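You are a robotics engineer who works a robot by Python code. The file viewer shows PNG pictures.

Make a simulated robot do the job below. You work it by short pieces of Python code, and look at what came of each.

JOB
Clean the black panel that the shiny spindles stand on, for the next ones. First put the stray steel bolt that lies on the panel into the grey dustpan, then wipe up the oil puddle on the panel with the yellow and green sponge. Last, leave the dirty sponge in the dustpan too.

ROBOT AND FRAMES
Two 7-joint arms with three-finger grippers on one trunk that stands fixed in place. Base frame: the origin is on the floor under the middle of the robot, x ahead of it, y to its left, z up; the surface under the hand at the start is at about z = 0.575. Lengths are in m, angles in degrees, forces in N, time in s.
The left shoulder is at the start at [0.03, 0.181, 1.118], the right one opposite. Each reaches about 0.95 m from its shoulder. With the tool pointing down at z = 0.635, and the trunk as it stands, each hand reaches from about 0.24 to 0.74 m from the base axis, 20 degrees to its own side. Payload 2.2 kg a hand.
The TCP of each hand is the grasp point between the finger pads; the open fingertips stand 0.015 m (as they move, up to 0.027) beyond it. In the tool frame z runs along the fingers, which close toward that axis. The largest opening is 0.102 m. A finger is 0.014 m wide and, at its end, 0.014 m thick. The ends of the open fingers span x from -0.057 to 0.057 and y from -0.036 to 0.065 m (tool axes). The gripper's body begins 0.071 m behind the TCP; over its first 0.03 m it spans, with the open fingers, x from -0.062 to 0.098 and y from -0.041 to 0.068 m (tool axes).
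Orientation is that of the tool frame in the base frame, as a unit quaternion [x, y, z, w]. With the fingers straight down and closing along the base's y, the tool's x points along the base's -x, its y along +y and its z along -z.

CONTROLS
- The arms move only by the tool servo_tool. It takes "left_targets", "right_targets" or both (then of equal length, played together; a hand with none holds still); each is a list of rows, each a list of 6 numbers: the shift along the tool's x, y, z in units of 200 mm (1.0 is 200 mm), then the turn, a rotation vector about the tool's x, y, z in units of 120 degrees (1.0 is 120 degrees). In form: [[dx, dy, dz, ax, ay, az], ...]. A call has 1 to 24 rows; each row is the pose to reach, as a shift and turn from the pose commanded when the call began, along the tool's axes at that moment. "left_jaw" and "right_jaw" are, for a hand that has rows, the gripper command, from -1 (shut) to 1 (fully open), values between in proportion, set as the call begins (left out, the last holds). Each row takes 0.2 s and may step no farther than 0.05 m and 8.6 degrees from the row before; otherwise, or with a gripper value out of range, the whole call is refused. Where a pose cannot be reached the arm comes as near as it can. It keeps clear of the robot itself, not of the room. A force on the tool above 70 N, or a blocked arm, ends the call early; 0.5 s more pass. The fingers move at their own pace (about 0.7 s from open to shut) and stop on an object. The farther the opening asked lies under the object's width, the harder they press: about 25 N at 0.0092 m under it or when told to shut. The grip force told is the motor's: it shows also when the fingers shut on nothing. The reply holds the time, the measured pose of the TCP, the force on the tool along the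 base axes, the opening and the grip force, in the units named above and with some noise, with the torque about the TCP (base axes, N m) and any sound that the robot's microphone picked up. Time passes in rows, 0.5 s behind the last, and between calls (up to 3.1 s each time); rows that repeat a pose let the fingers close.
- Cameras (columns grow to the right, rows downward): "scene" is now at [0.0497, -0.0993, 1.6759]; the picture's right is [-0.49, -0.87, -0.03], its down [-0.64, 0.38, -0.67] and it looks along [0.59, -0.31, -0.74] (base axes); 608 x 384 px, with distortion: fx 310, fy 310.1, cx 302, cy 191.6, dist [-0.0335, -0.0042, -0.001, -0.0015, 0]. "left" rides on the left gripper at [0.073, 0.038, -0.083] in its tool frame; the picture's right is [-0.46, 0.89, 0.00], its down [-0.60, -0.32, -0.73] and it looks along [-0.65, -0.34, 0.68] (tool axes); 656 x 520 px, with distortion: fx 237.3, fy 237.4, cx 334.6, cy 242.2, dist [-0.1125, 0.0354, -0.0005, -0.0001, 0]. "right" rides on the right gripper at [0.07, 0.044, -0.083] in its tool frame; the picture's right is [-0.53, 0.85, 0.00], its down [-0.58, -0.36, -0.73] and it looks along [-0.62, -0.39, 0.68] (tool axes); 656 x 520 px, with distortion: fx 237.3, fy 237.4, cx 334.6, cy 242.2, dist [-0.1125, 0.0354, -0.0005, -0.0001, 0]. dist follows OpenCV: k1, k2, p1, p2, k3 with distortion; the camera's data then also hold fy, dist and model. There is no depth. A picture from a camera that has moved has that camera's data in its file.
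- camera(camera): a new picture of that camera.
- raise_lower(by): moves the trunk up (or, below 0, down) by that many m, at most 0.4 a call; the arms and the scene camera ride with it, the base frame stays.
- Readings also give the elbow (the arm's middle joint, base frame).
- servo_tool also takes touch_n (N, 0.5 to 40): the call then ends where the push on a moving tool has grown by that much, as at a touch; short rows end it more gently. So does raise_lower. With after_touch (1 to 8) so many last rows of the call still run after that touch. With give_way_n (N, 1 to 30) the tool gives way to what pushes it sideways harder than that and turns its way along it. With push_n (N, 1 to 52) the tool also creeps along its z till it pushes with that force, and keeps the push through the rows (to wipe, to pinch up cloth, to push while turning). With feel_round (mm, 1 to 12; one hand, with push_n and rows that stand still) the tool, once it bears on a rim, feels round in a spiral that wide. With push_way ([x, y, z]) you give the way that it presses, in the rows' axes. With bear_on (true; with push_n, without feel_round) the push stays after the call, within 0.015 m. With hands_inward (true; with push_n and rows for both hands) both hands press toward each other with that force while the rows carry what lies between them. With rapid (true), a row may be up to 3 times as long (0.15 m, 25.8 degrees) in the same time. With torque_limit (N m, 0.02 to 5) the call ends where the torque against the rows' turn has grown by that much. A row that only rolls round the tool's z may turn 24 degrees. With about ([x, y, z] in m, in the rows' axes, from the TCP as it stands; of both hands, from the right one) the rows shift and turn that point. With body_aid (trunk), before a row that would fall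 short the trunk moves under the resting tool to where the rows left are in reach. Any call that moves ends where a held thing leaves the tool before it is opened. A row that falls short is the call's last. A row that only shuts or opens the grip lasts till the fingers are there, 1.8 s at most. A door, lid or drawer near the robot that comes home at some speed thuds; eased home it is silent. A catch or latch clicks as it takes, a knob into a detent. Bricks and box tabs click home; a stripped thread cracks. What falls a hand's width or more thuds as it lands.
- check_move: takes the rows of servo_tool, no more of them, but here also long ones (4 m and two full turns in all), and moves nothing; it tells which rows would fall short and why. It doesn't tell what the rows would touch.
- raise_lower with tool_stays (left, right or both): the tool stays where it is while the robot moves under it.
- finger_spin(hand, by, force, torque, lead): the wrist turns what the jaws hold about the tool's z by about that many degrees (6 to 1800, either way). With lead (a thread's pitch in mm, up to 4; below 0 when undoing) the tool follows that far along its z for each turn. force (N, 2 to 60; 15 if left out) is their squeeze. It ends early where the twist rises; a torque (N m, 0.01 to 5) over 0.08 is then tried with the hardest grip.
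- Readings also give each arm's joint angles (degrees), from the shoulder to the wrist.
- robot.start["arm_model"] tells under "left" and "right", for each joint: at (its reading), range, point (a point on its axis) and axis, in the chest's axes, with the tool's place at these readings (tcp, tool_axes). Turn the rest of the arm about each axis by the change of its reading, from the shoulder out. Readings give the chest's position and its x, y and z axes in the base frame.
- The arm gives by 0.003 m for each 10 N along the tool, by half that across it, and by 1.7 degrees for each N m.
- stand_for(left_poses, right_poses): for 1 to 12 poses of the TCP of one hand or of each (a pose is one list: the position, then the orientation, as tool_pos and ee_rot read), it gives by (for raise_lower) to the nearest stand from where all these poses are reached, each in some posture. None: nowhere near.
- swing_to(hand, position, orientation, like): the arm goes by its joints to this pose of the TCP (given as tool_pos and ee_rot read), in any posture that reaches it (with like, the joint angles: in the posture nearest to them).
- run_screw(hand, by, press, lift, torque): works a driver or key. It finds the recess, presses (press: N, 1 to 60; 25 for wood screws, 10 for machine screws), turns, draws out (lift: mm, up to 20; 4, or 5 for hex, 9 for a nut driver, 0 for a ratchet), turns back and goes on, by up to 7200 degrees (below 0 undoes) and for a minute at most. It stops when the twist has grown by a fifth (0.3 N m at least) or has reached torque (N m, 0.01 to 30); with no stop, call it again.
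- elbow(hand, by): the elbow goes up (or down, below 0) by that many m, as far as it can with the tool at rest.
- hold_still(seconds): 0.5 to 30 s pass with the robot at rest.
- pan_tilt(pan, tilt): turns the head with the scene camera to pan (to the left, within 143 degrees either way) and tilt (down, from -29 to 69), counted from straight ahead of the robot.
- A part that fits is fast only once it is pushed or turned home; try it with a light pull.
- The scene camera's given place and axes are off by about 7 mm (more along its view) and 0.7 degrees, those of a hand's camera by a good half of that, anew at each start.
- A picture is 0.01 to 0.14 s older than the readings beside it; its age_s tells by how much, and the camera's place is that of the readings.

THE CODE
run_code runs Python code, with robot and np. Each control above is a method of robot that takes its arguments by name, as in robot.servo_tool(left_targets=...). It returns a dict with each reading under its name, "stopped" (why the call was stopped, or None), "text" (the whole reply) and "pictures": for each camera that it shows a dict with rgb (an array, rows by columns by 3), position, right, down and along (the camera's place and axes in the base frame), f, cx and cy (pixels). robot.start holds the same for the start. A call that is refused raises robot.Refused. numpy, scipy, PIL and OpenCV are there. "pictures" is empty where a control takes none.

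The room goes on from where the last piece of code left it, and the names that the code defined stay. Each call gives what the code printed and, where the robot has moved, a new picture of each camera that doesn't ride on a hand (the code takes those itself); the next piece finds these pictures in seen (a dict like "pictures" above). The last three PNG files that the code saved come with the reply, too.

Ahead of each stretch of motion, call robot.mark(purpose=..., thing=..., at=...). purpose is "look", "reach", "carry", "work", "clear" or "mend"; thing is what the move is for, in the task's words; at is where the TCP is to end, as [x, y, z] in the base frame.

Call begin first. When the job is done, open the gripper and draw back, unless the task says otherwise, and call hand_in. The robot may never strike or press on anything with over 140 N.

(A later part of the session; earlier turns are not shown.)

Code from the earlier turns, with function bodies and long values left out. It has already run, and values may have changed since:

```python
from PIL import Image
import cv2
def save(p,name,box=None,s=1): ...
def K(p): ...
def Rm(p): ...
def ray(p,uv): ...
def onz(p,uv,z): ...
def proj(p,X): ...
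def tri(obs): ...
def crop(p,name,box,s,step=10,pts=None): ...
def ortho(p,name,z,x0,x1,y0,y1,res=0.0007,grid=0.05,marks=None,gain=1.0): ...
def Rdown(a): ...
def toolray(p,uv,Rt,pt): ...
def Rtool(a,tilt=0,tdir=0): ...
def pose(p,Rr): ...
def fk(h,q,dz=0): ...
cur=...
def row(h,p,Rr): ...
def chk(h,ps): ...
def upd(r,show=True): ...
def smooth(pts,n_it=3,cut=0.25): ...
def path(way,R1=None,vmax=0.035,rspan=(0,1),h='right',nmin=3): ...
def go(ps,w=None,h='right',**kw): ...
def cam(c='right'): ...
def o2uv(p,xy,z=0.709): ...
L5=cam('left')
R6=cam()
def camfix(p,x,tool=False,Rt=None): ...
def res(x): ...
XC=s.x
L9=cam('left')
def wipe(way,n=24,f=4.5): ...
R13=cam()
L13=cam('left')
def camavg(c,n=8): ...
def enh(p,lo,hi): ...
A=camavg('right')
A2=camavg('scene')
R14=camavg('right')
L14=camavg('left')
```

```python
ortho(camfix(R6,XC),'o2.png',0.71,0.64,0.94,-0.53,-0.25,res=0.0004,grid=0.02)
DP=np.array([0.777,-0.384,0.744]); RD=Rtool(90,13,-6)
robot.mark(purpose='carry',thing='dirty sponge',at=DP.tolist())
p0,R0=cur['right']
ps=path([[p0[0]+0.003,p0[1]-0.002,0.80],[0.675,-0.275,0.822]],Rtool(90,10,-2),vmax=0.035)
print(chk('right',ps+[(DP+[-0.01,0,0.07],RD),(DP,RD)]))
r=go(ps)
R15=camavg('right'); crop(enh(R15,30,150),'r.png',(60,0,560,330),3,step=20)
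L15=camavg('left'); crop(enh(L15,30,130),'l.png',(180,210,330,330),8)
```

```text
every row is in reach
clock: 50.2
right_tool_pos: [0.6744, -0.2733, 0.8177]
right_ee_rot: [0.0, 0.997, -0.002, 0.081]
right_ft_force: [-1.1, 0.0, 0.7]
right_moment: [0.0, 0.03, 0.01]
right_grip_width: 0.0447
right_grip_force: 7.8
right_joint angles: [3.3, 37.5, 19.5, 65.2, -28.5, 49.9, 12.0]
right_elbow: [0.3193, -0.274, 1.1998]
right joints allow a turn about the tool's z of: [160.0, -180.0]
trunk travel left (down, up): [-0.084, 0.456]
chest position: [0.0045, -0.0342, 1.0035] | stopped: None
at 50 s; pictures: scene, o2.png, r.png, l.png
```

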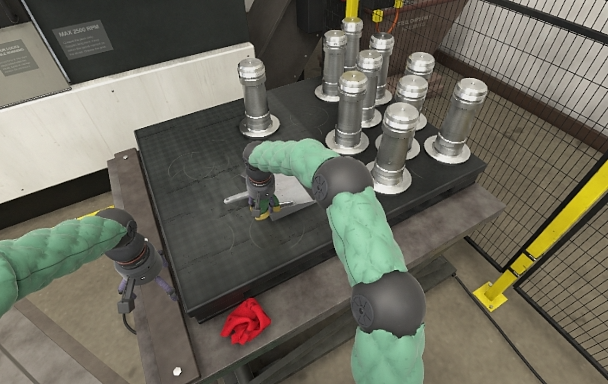

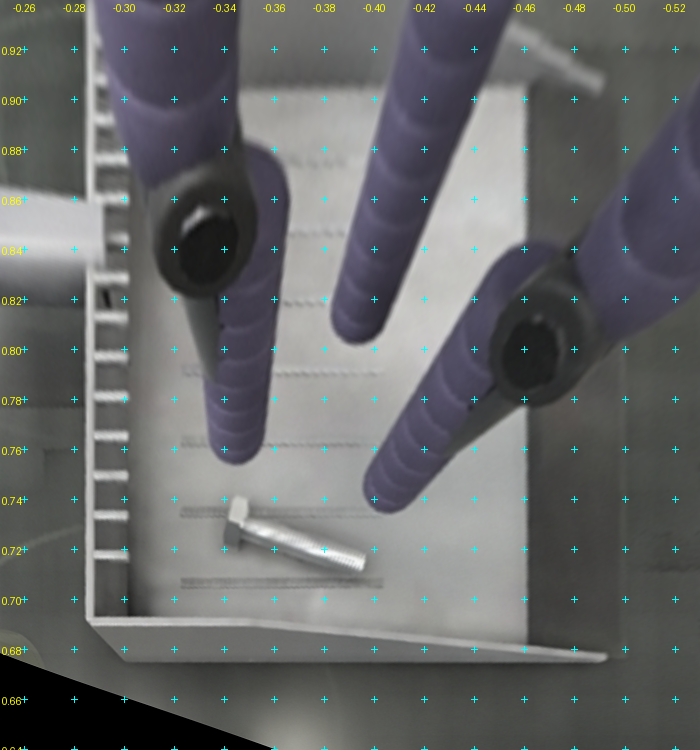

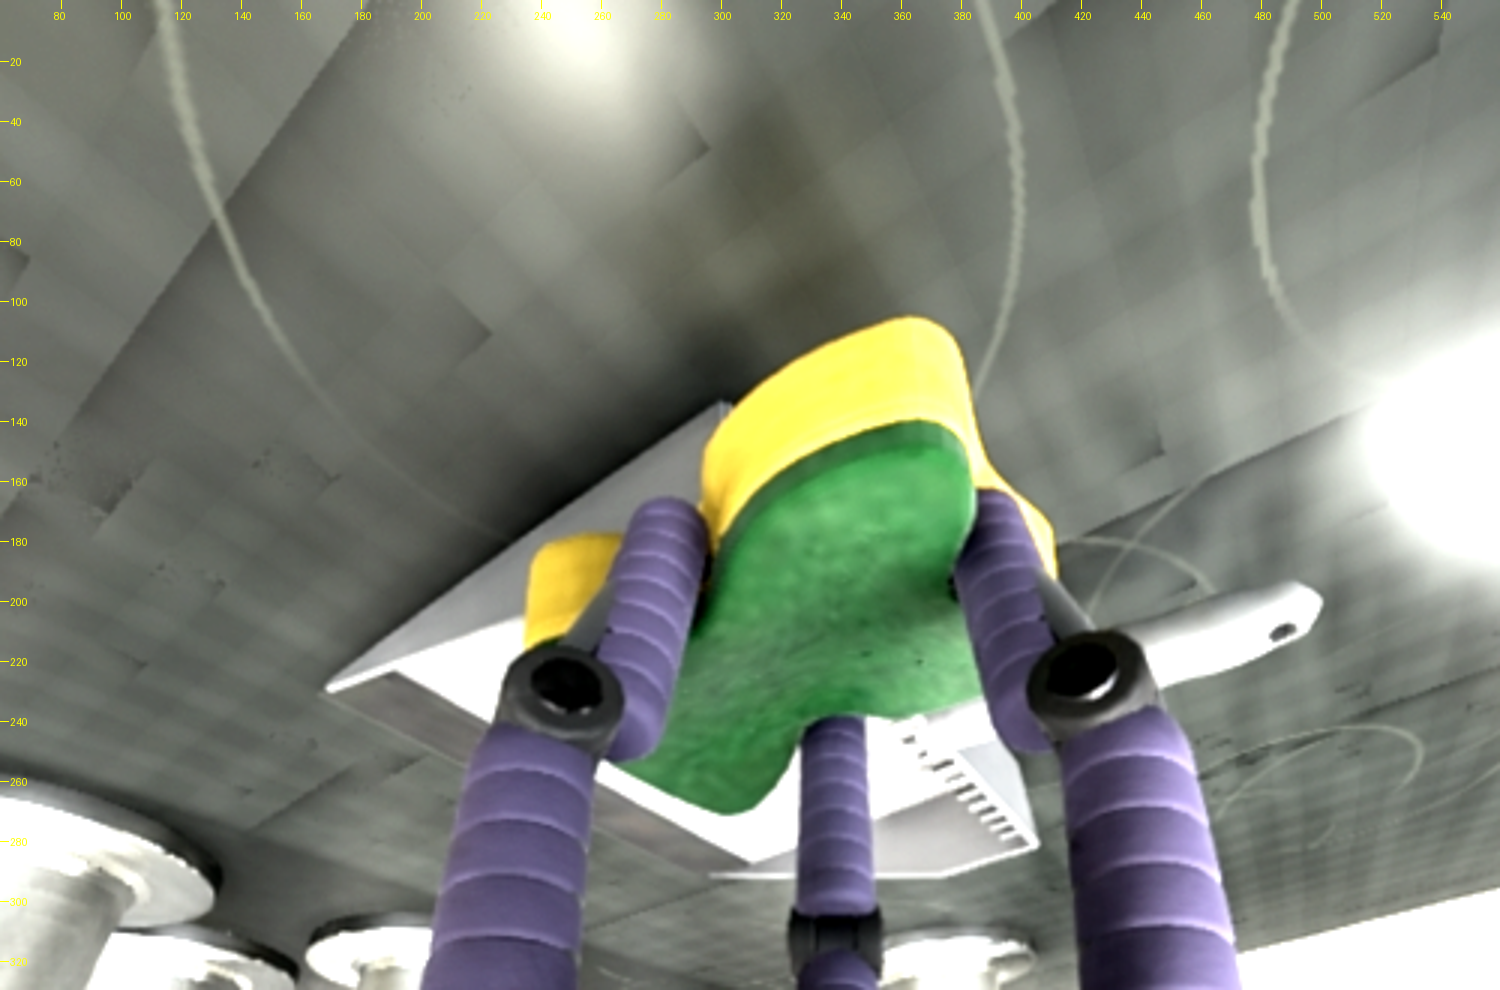

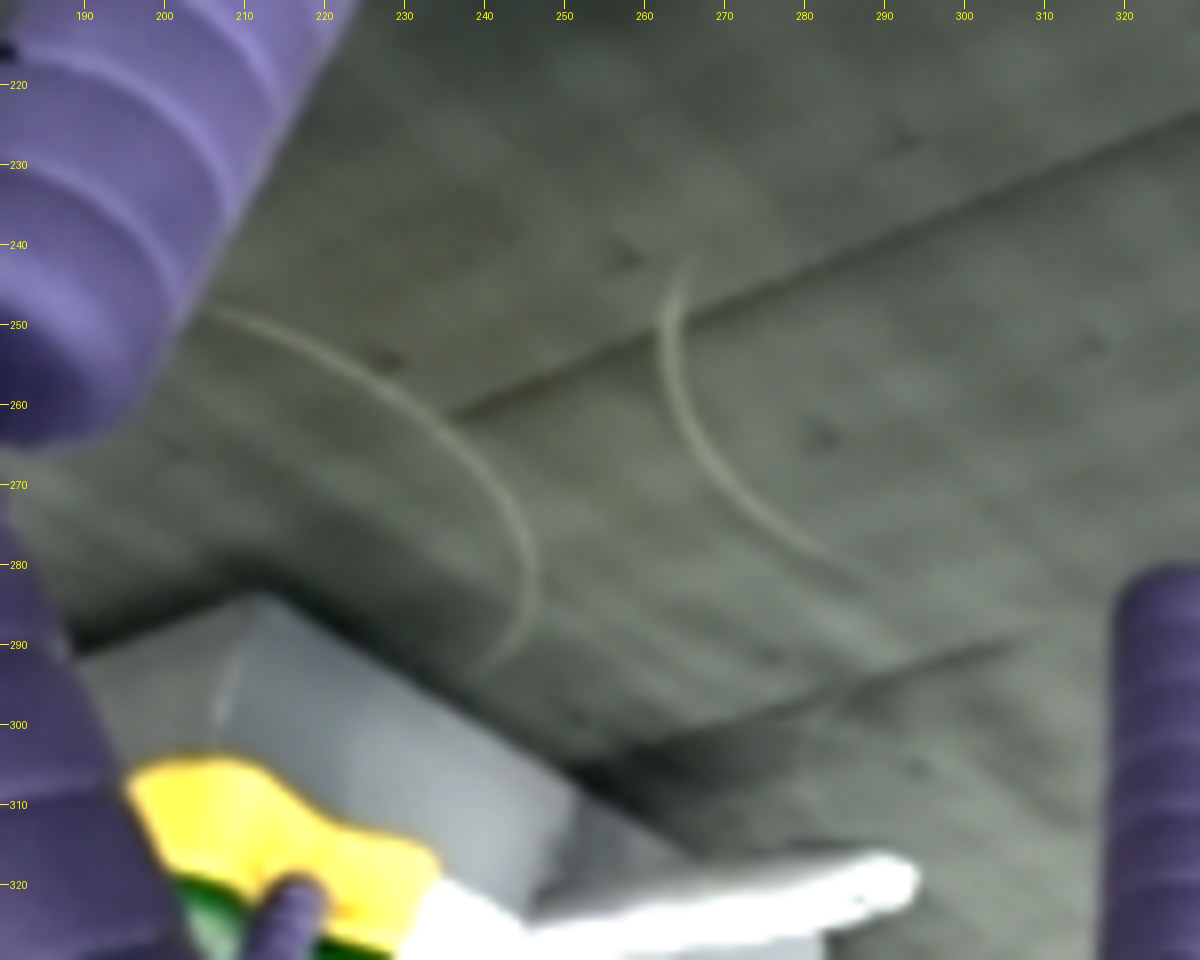

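```python
def chroma(p,box):
    a=cv2.GaussianBlur(p['rgb'].astype('f4'),(0,0),1.5)[box[1]:box[3],box[0]:box[2]]
    c=((a[...,0]+a[...,1])/2-a[...,2]); return np.clip(c*14,0,255).astype('u1')
box=(180,200,330,320)
im=np.hstack([chroma(p,box) for p in (L5,L9,L15)])
im2=np.hstack([enh(p,30,130)['rgb'][box[1]:box[3],box[0]:box[2]] for p in (L5,L9,L15)])
Image.fromarray(np.vstack([np.dstack([im]*3),im2])).resize((1350,720),Image.BICUBIC).save('c.png')
```

```text
at 50 s; pictures: c.png
```

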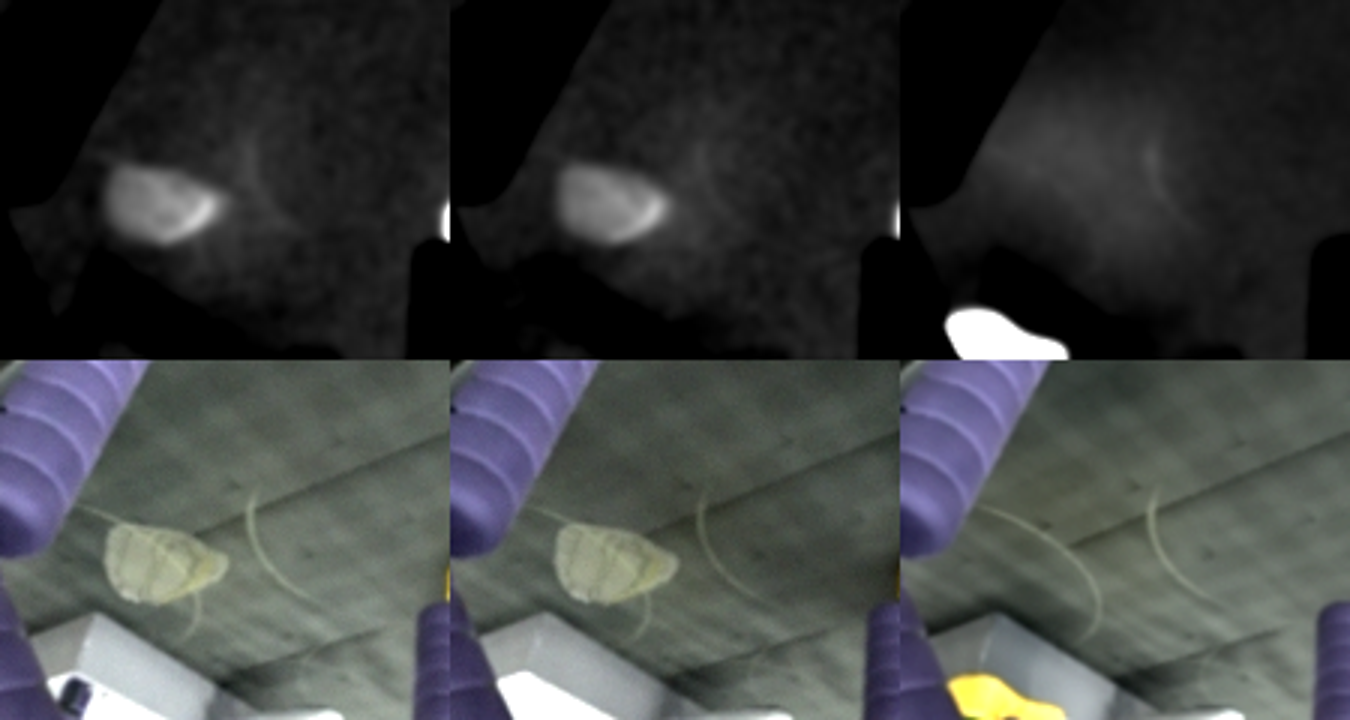

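```python
DP=np.array([0.779,-0.382,0.744]); RD=Rtool(90,13.5,-7)
robot.mark(purpose='carry',thing='dirty sponge',at=DP.tolist())
ps=path([[0.72,-0.335,0.825],[0.769,-0.381,0.815],DP+[-0.001,0,0.014]],RD,vmax=0.03,rspan=(0,0.65))
c=chk('right',ps+[(DP,RD)]); print(c); assert 'every row' in c
r=go(ps)
if not r['stopped']:
    r=go([(np.r_[DP[:2],z],RD) for z in (0.754,0.750,0.748,0.746,0.7445,0.743)],touch_n=2.5)
R16=cam(); save(R16,'r.png',None,2)
L16=camavg('left')
im=np.hstack([chroma(p,box) for p in (L5,L15,L16)])
im2=np.hstack([enh(p,30,130)['rgb'][box[1]:box[3],box[0]:box[2]] for p in (L5,L15,L16)])
Image.fromarray(np.vstack([np.dstack([im]*3),im2])).resize((1350,720),Image.BICUBIC).save('c.png')
S16=camavg('scene'); crop(enh(S16,30,150),'s.png',(190,150,340,290),7)
```

```text
every row is in reach
clock: 53.2
right_tool_pos: [0.7786, -0.3816, 0.7589]
right_ee_rot: [0.001, 0.993, -0.014, 0.115]
right_ft_force: [-0.2, -0.2, 0.7]
right_moment: [0.04, 0.0, 0.0]
right_grip_width: 0.0447
right_grip_force: 7.2
right_joint angles: [12.5, 68.7, 3.2, 31.3, -22.6, 59.6, -6.4]
right_elbow: [0.3865, -0.2854, 1.0557]
right joints allow a turn about the tool's z of: [180.0, -160.0]
trunk travel left (down, up): [-0.084, 0.456]
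chest position: [0.004, -0.0343, 1.0029] | stopped: None
clock: 55.1
right_tool_pos: [0.7791, -0.3822, 0.7468]
right_ee_rot: [0.001, 0.993, -0.014, 0.115]
right_ft_force: [0.7, -0.9, 1.0]
right_moment: [-0.01, -0.02, 0.01]
right_grip_width: 0.0447
right_grip_force: 8.2
right_joint angles: [12.9, 70.2, 3.0, 30.3, -22.5, 59.1, -6.7]
right_elbow: [0.3867, -0.2843, 1.048]
right joints allow a turn about the tool's z of: [180.0, -160.0]
trunk travel left (down, up): [-0.084, 0.456]
chest position: [0.0039, -0.0343, 1.0029]
stopped in row 6 (right hand): the force on the tool changed by as much as was asked; the commanded pose now lies on the row's line, as far along as the tool got | stopped: stopped in row 6 (right hand): the force on the tool changed by as much as was asked; the commanded pose now lies on the row's line, as far along as the tool got
at 55 s; pictures: scene, r.png, c.png, s.png
```

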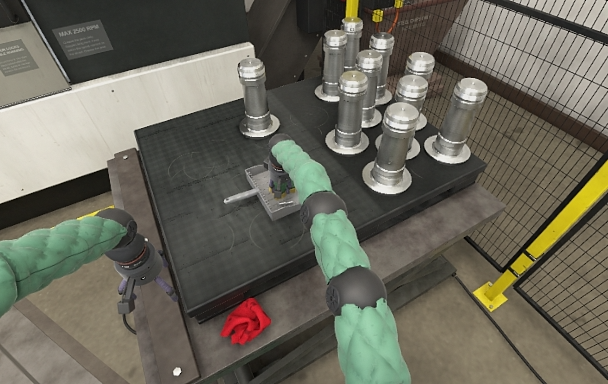

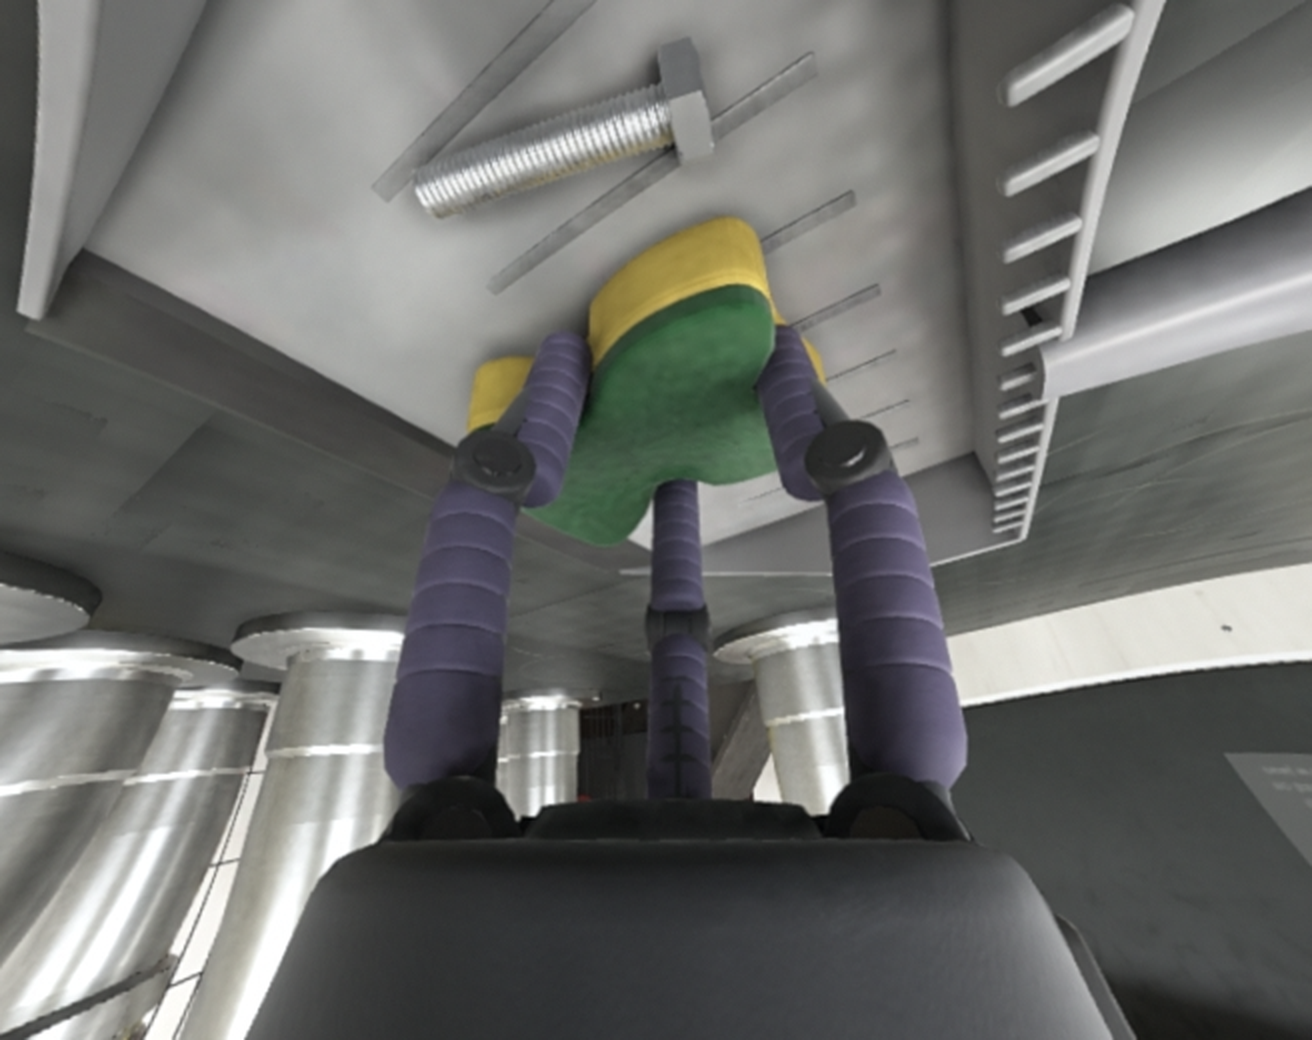

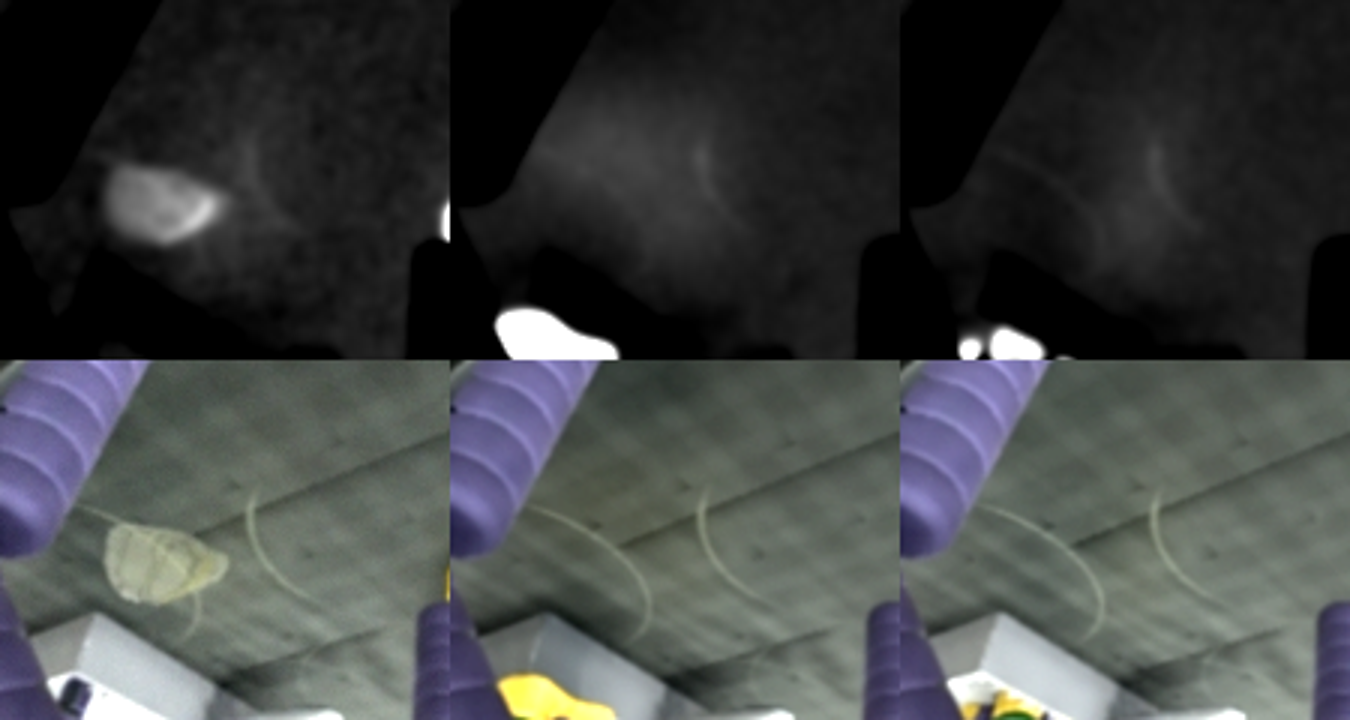

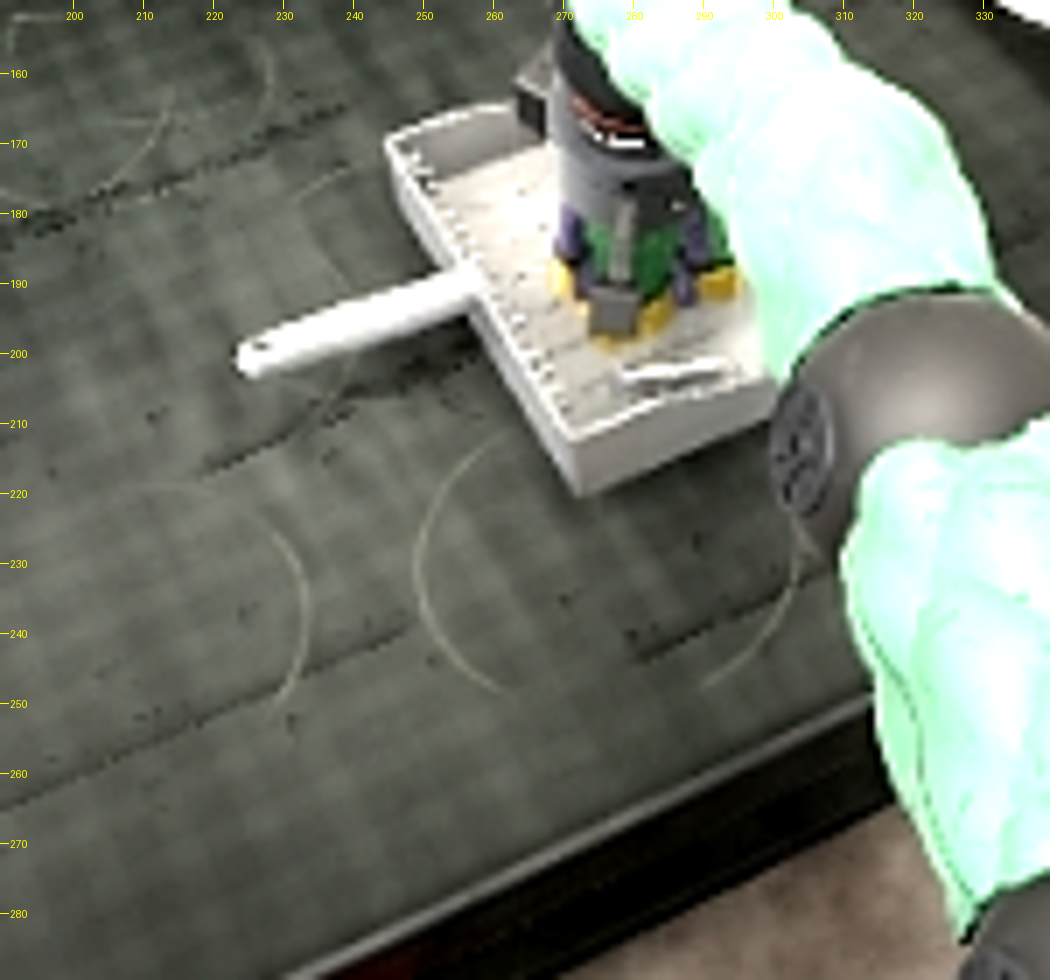

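```python
E=[0.60,-0.335,0.91]
robot.mark(purpose='clear',thing='dirty sponge',at=E)
r=upd(robot.servo_tool(right_targets=[[0]*6],right_jaw=2*0.096/0.102-1))
p0,R0=cur['right']
ps=path([p0+[-0.012,0.001,0.11],E],Rtool(90,4,0),vmax=0.04,rspan=(0.3,1))
c=chk('right',ps); print(c); assert 'every row' in c
r=go(ps)
R17=camavg('right'); save(R17,'r.png',None,2)
ortho(camfix(R17,XC),'o.png',0.700,0.50,0.98,-0.56,-0.05,res=0.0005,grid=0.05,gain=1.2)
S17=camavg('scene'); save(S17,'s.png',(130,110,400,360),4)
```

```text
clock: 56.0
right_tool_pos: [0.7792, -0.3826, 0.7468]
right_ee_rot: [-0.002, 0.994, -0.015, 0.112]
right_ft_force: [0.6, 0.2, 0.1]
right_mean force: [-0.11, 0.15, 0.3]
right_moment: [-0.01, -0.01, -0.01]
right_grip_width: 0.0942
right_grip_force: 0.1
right_joint angles: [12.9, 70.7, 2.6, 29.8, -22.6, 59.7, -7.0]
right_elbow: [0.3874, -0.2855, 1.0472]
right joints allow a turn about the tool's z of: [180.0, -160.0]
trunk travel left (down, up): [-0.084, 0.456]
chest position: [0.004, -0.0343, 1.0029] | stopped: None
every row is in reach
clock: 59.6
right_tool_pos: [0.5975, -0.3328, 0.907]
right_ee_rot: [0.0, 0.999, -0.002, 0.041]
right_ft_force: [-0.7, -0.3, -0.8]
right_moment: [0.0, 0.04, -0.01]
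right_grip_width: 0.0942
right_grip_force: 0.2
right_joint angles: [6.0, 22.1, 18.3, 75.7, -25.3, 58.7, 5.2]
right_elbow: [0.2512, -0.3022, 1.2635]
right joints allow a turn about the tool's z of: [170.0, -170.0]
trunk travel left (down, up): [-0.084, 0.456]
chest position: [0.0038, -0.0334, 1.0043] | stopped: None
at 60 s; pictures: scene, r.png, o.png, s.png
```

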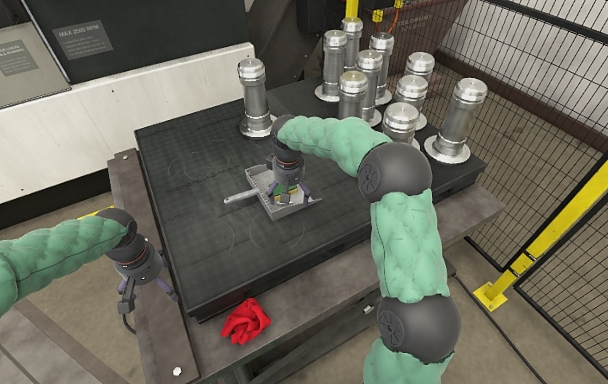

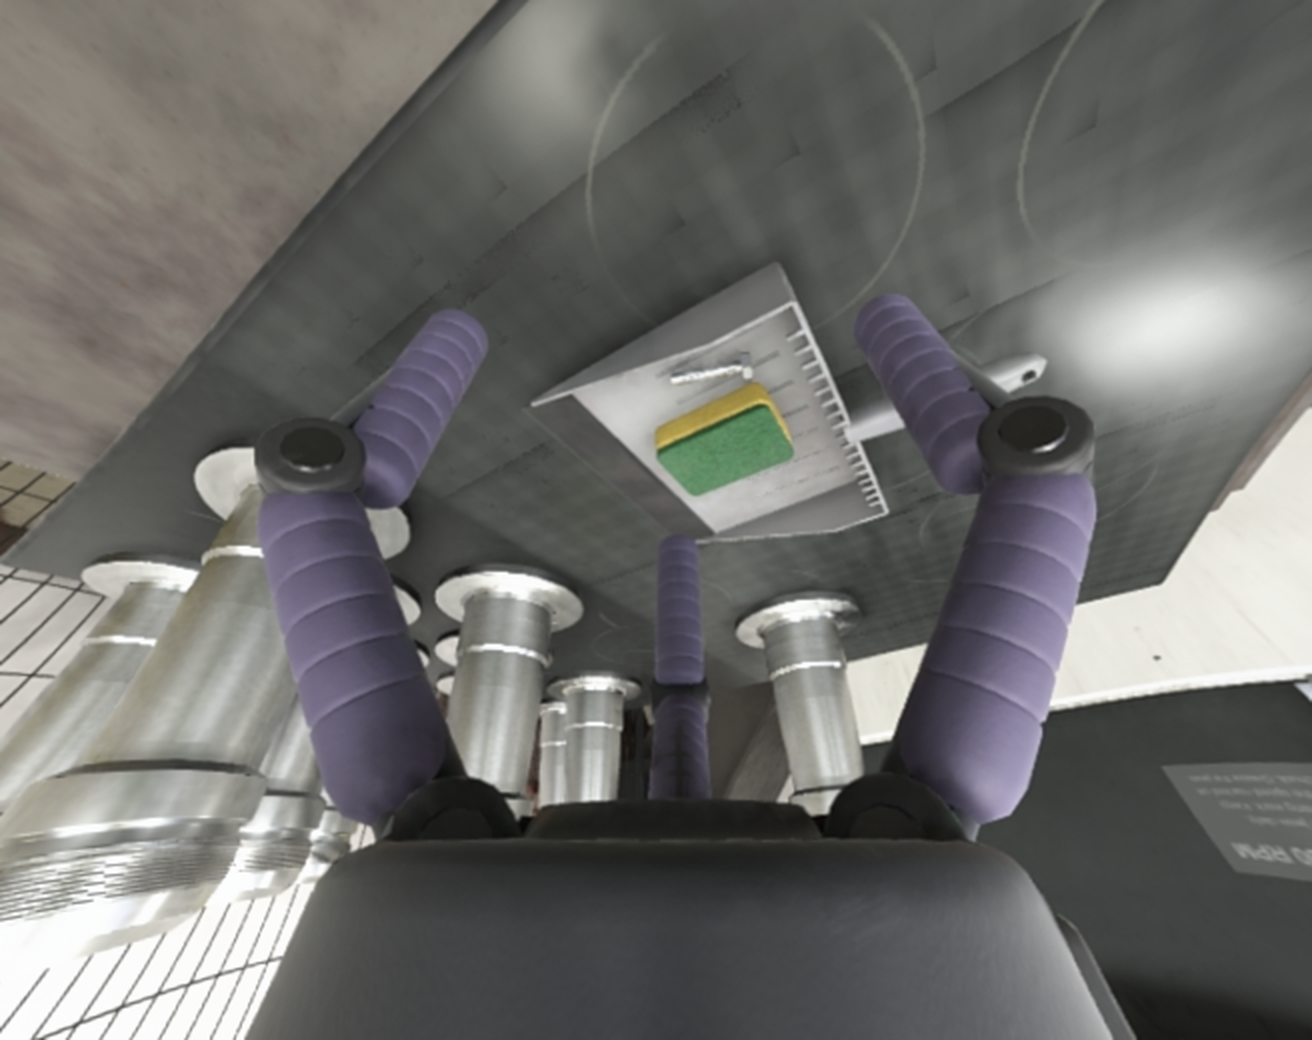

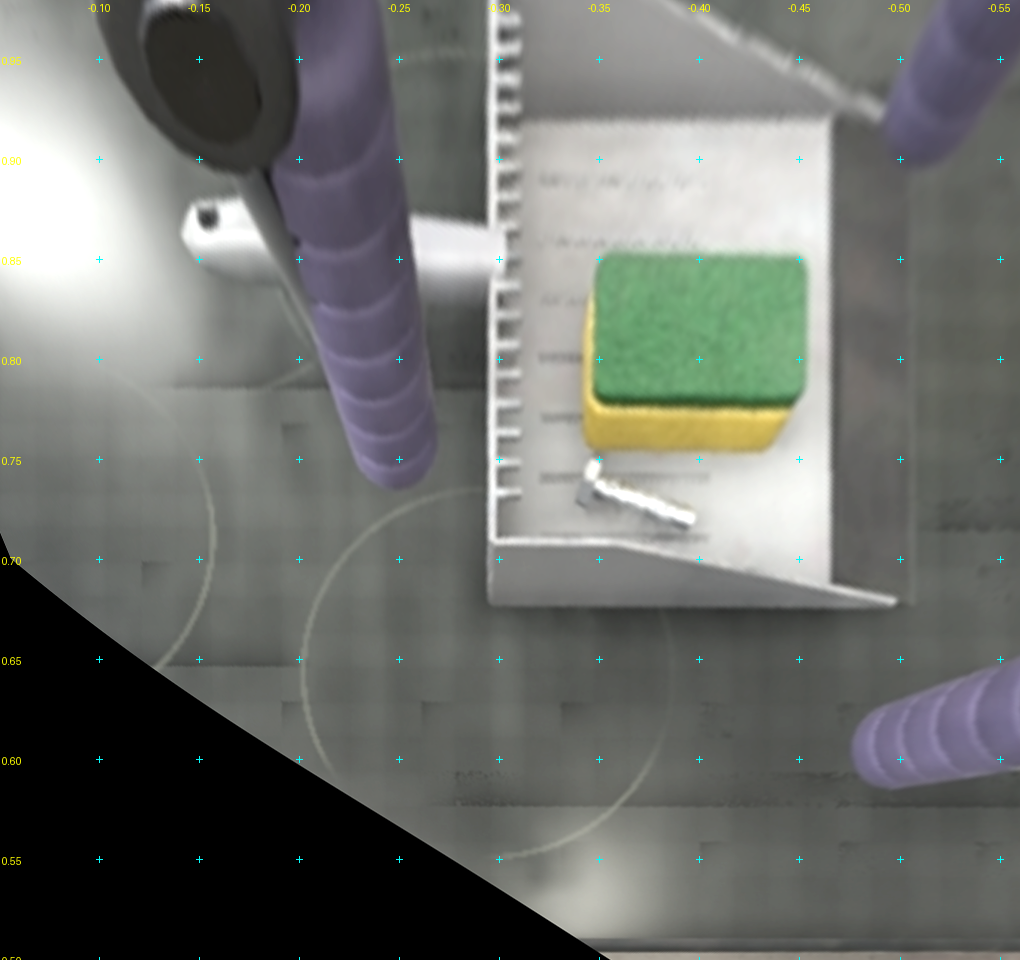

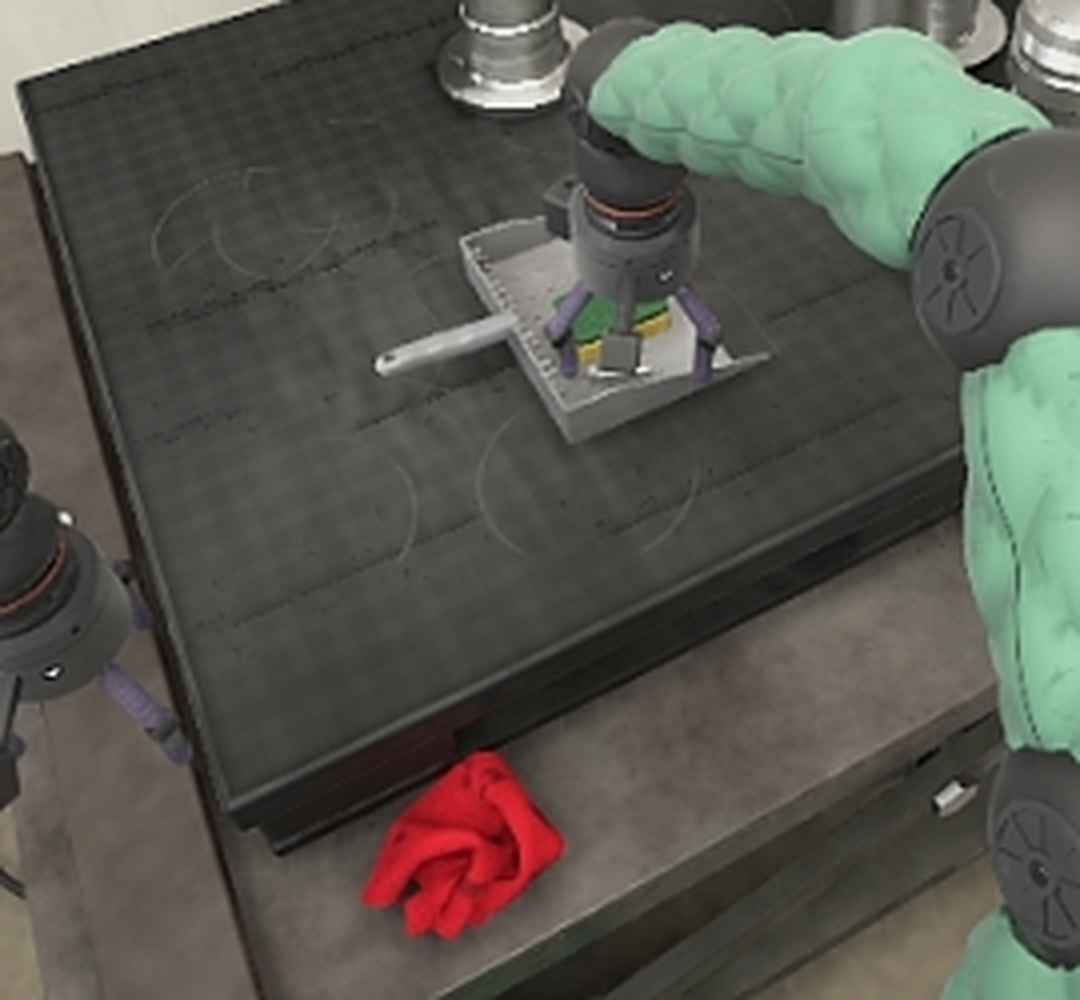

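Request:
hand_in()

```text
Handed in.
```

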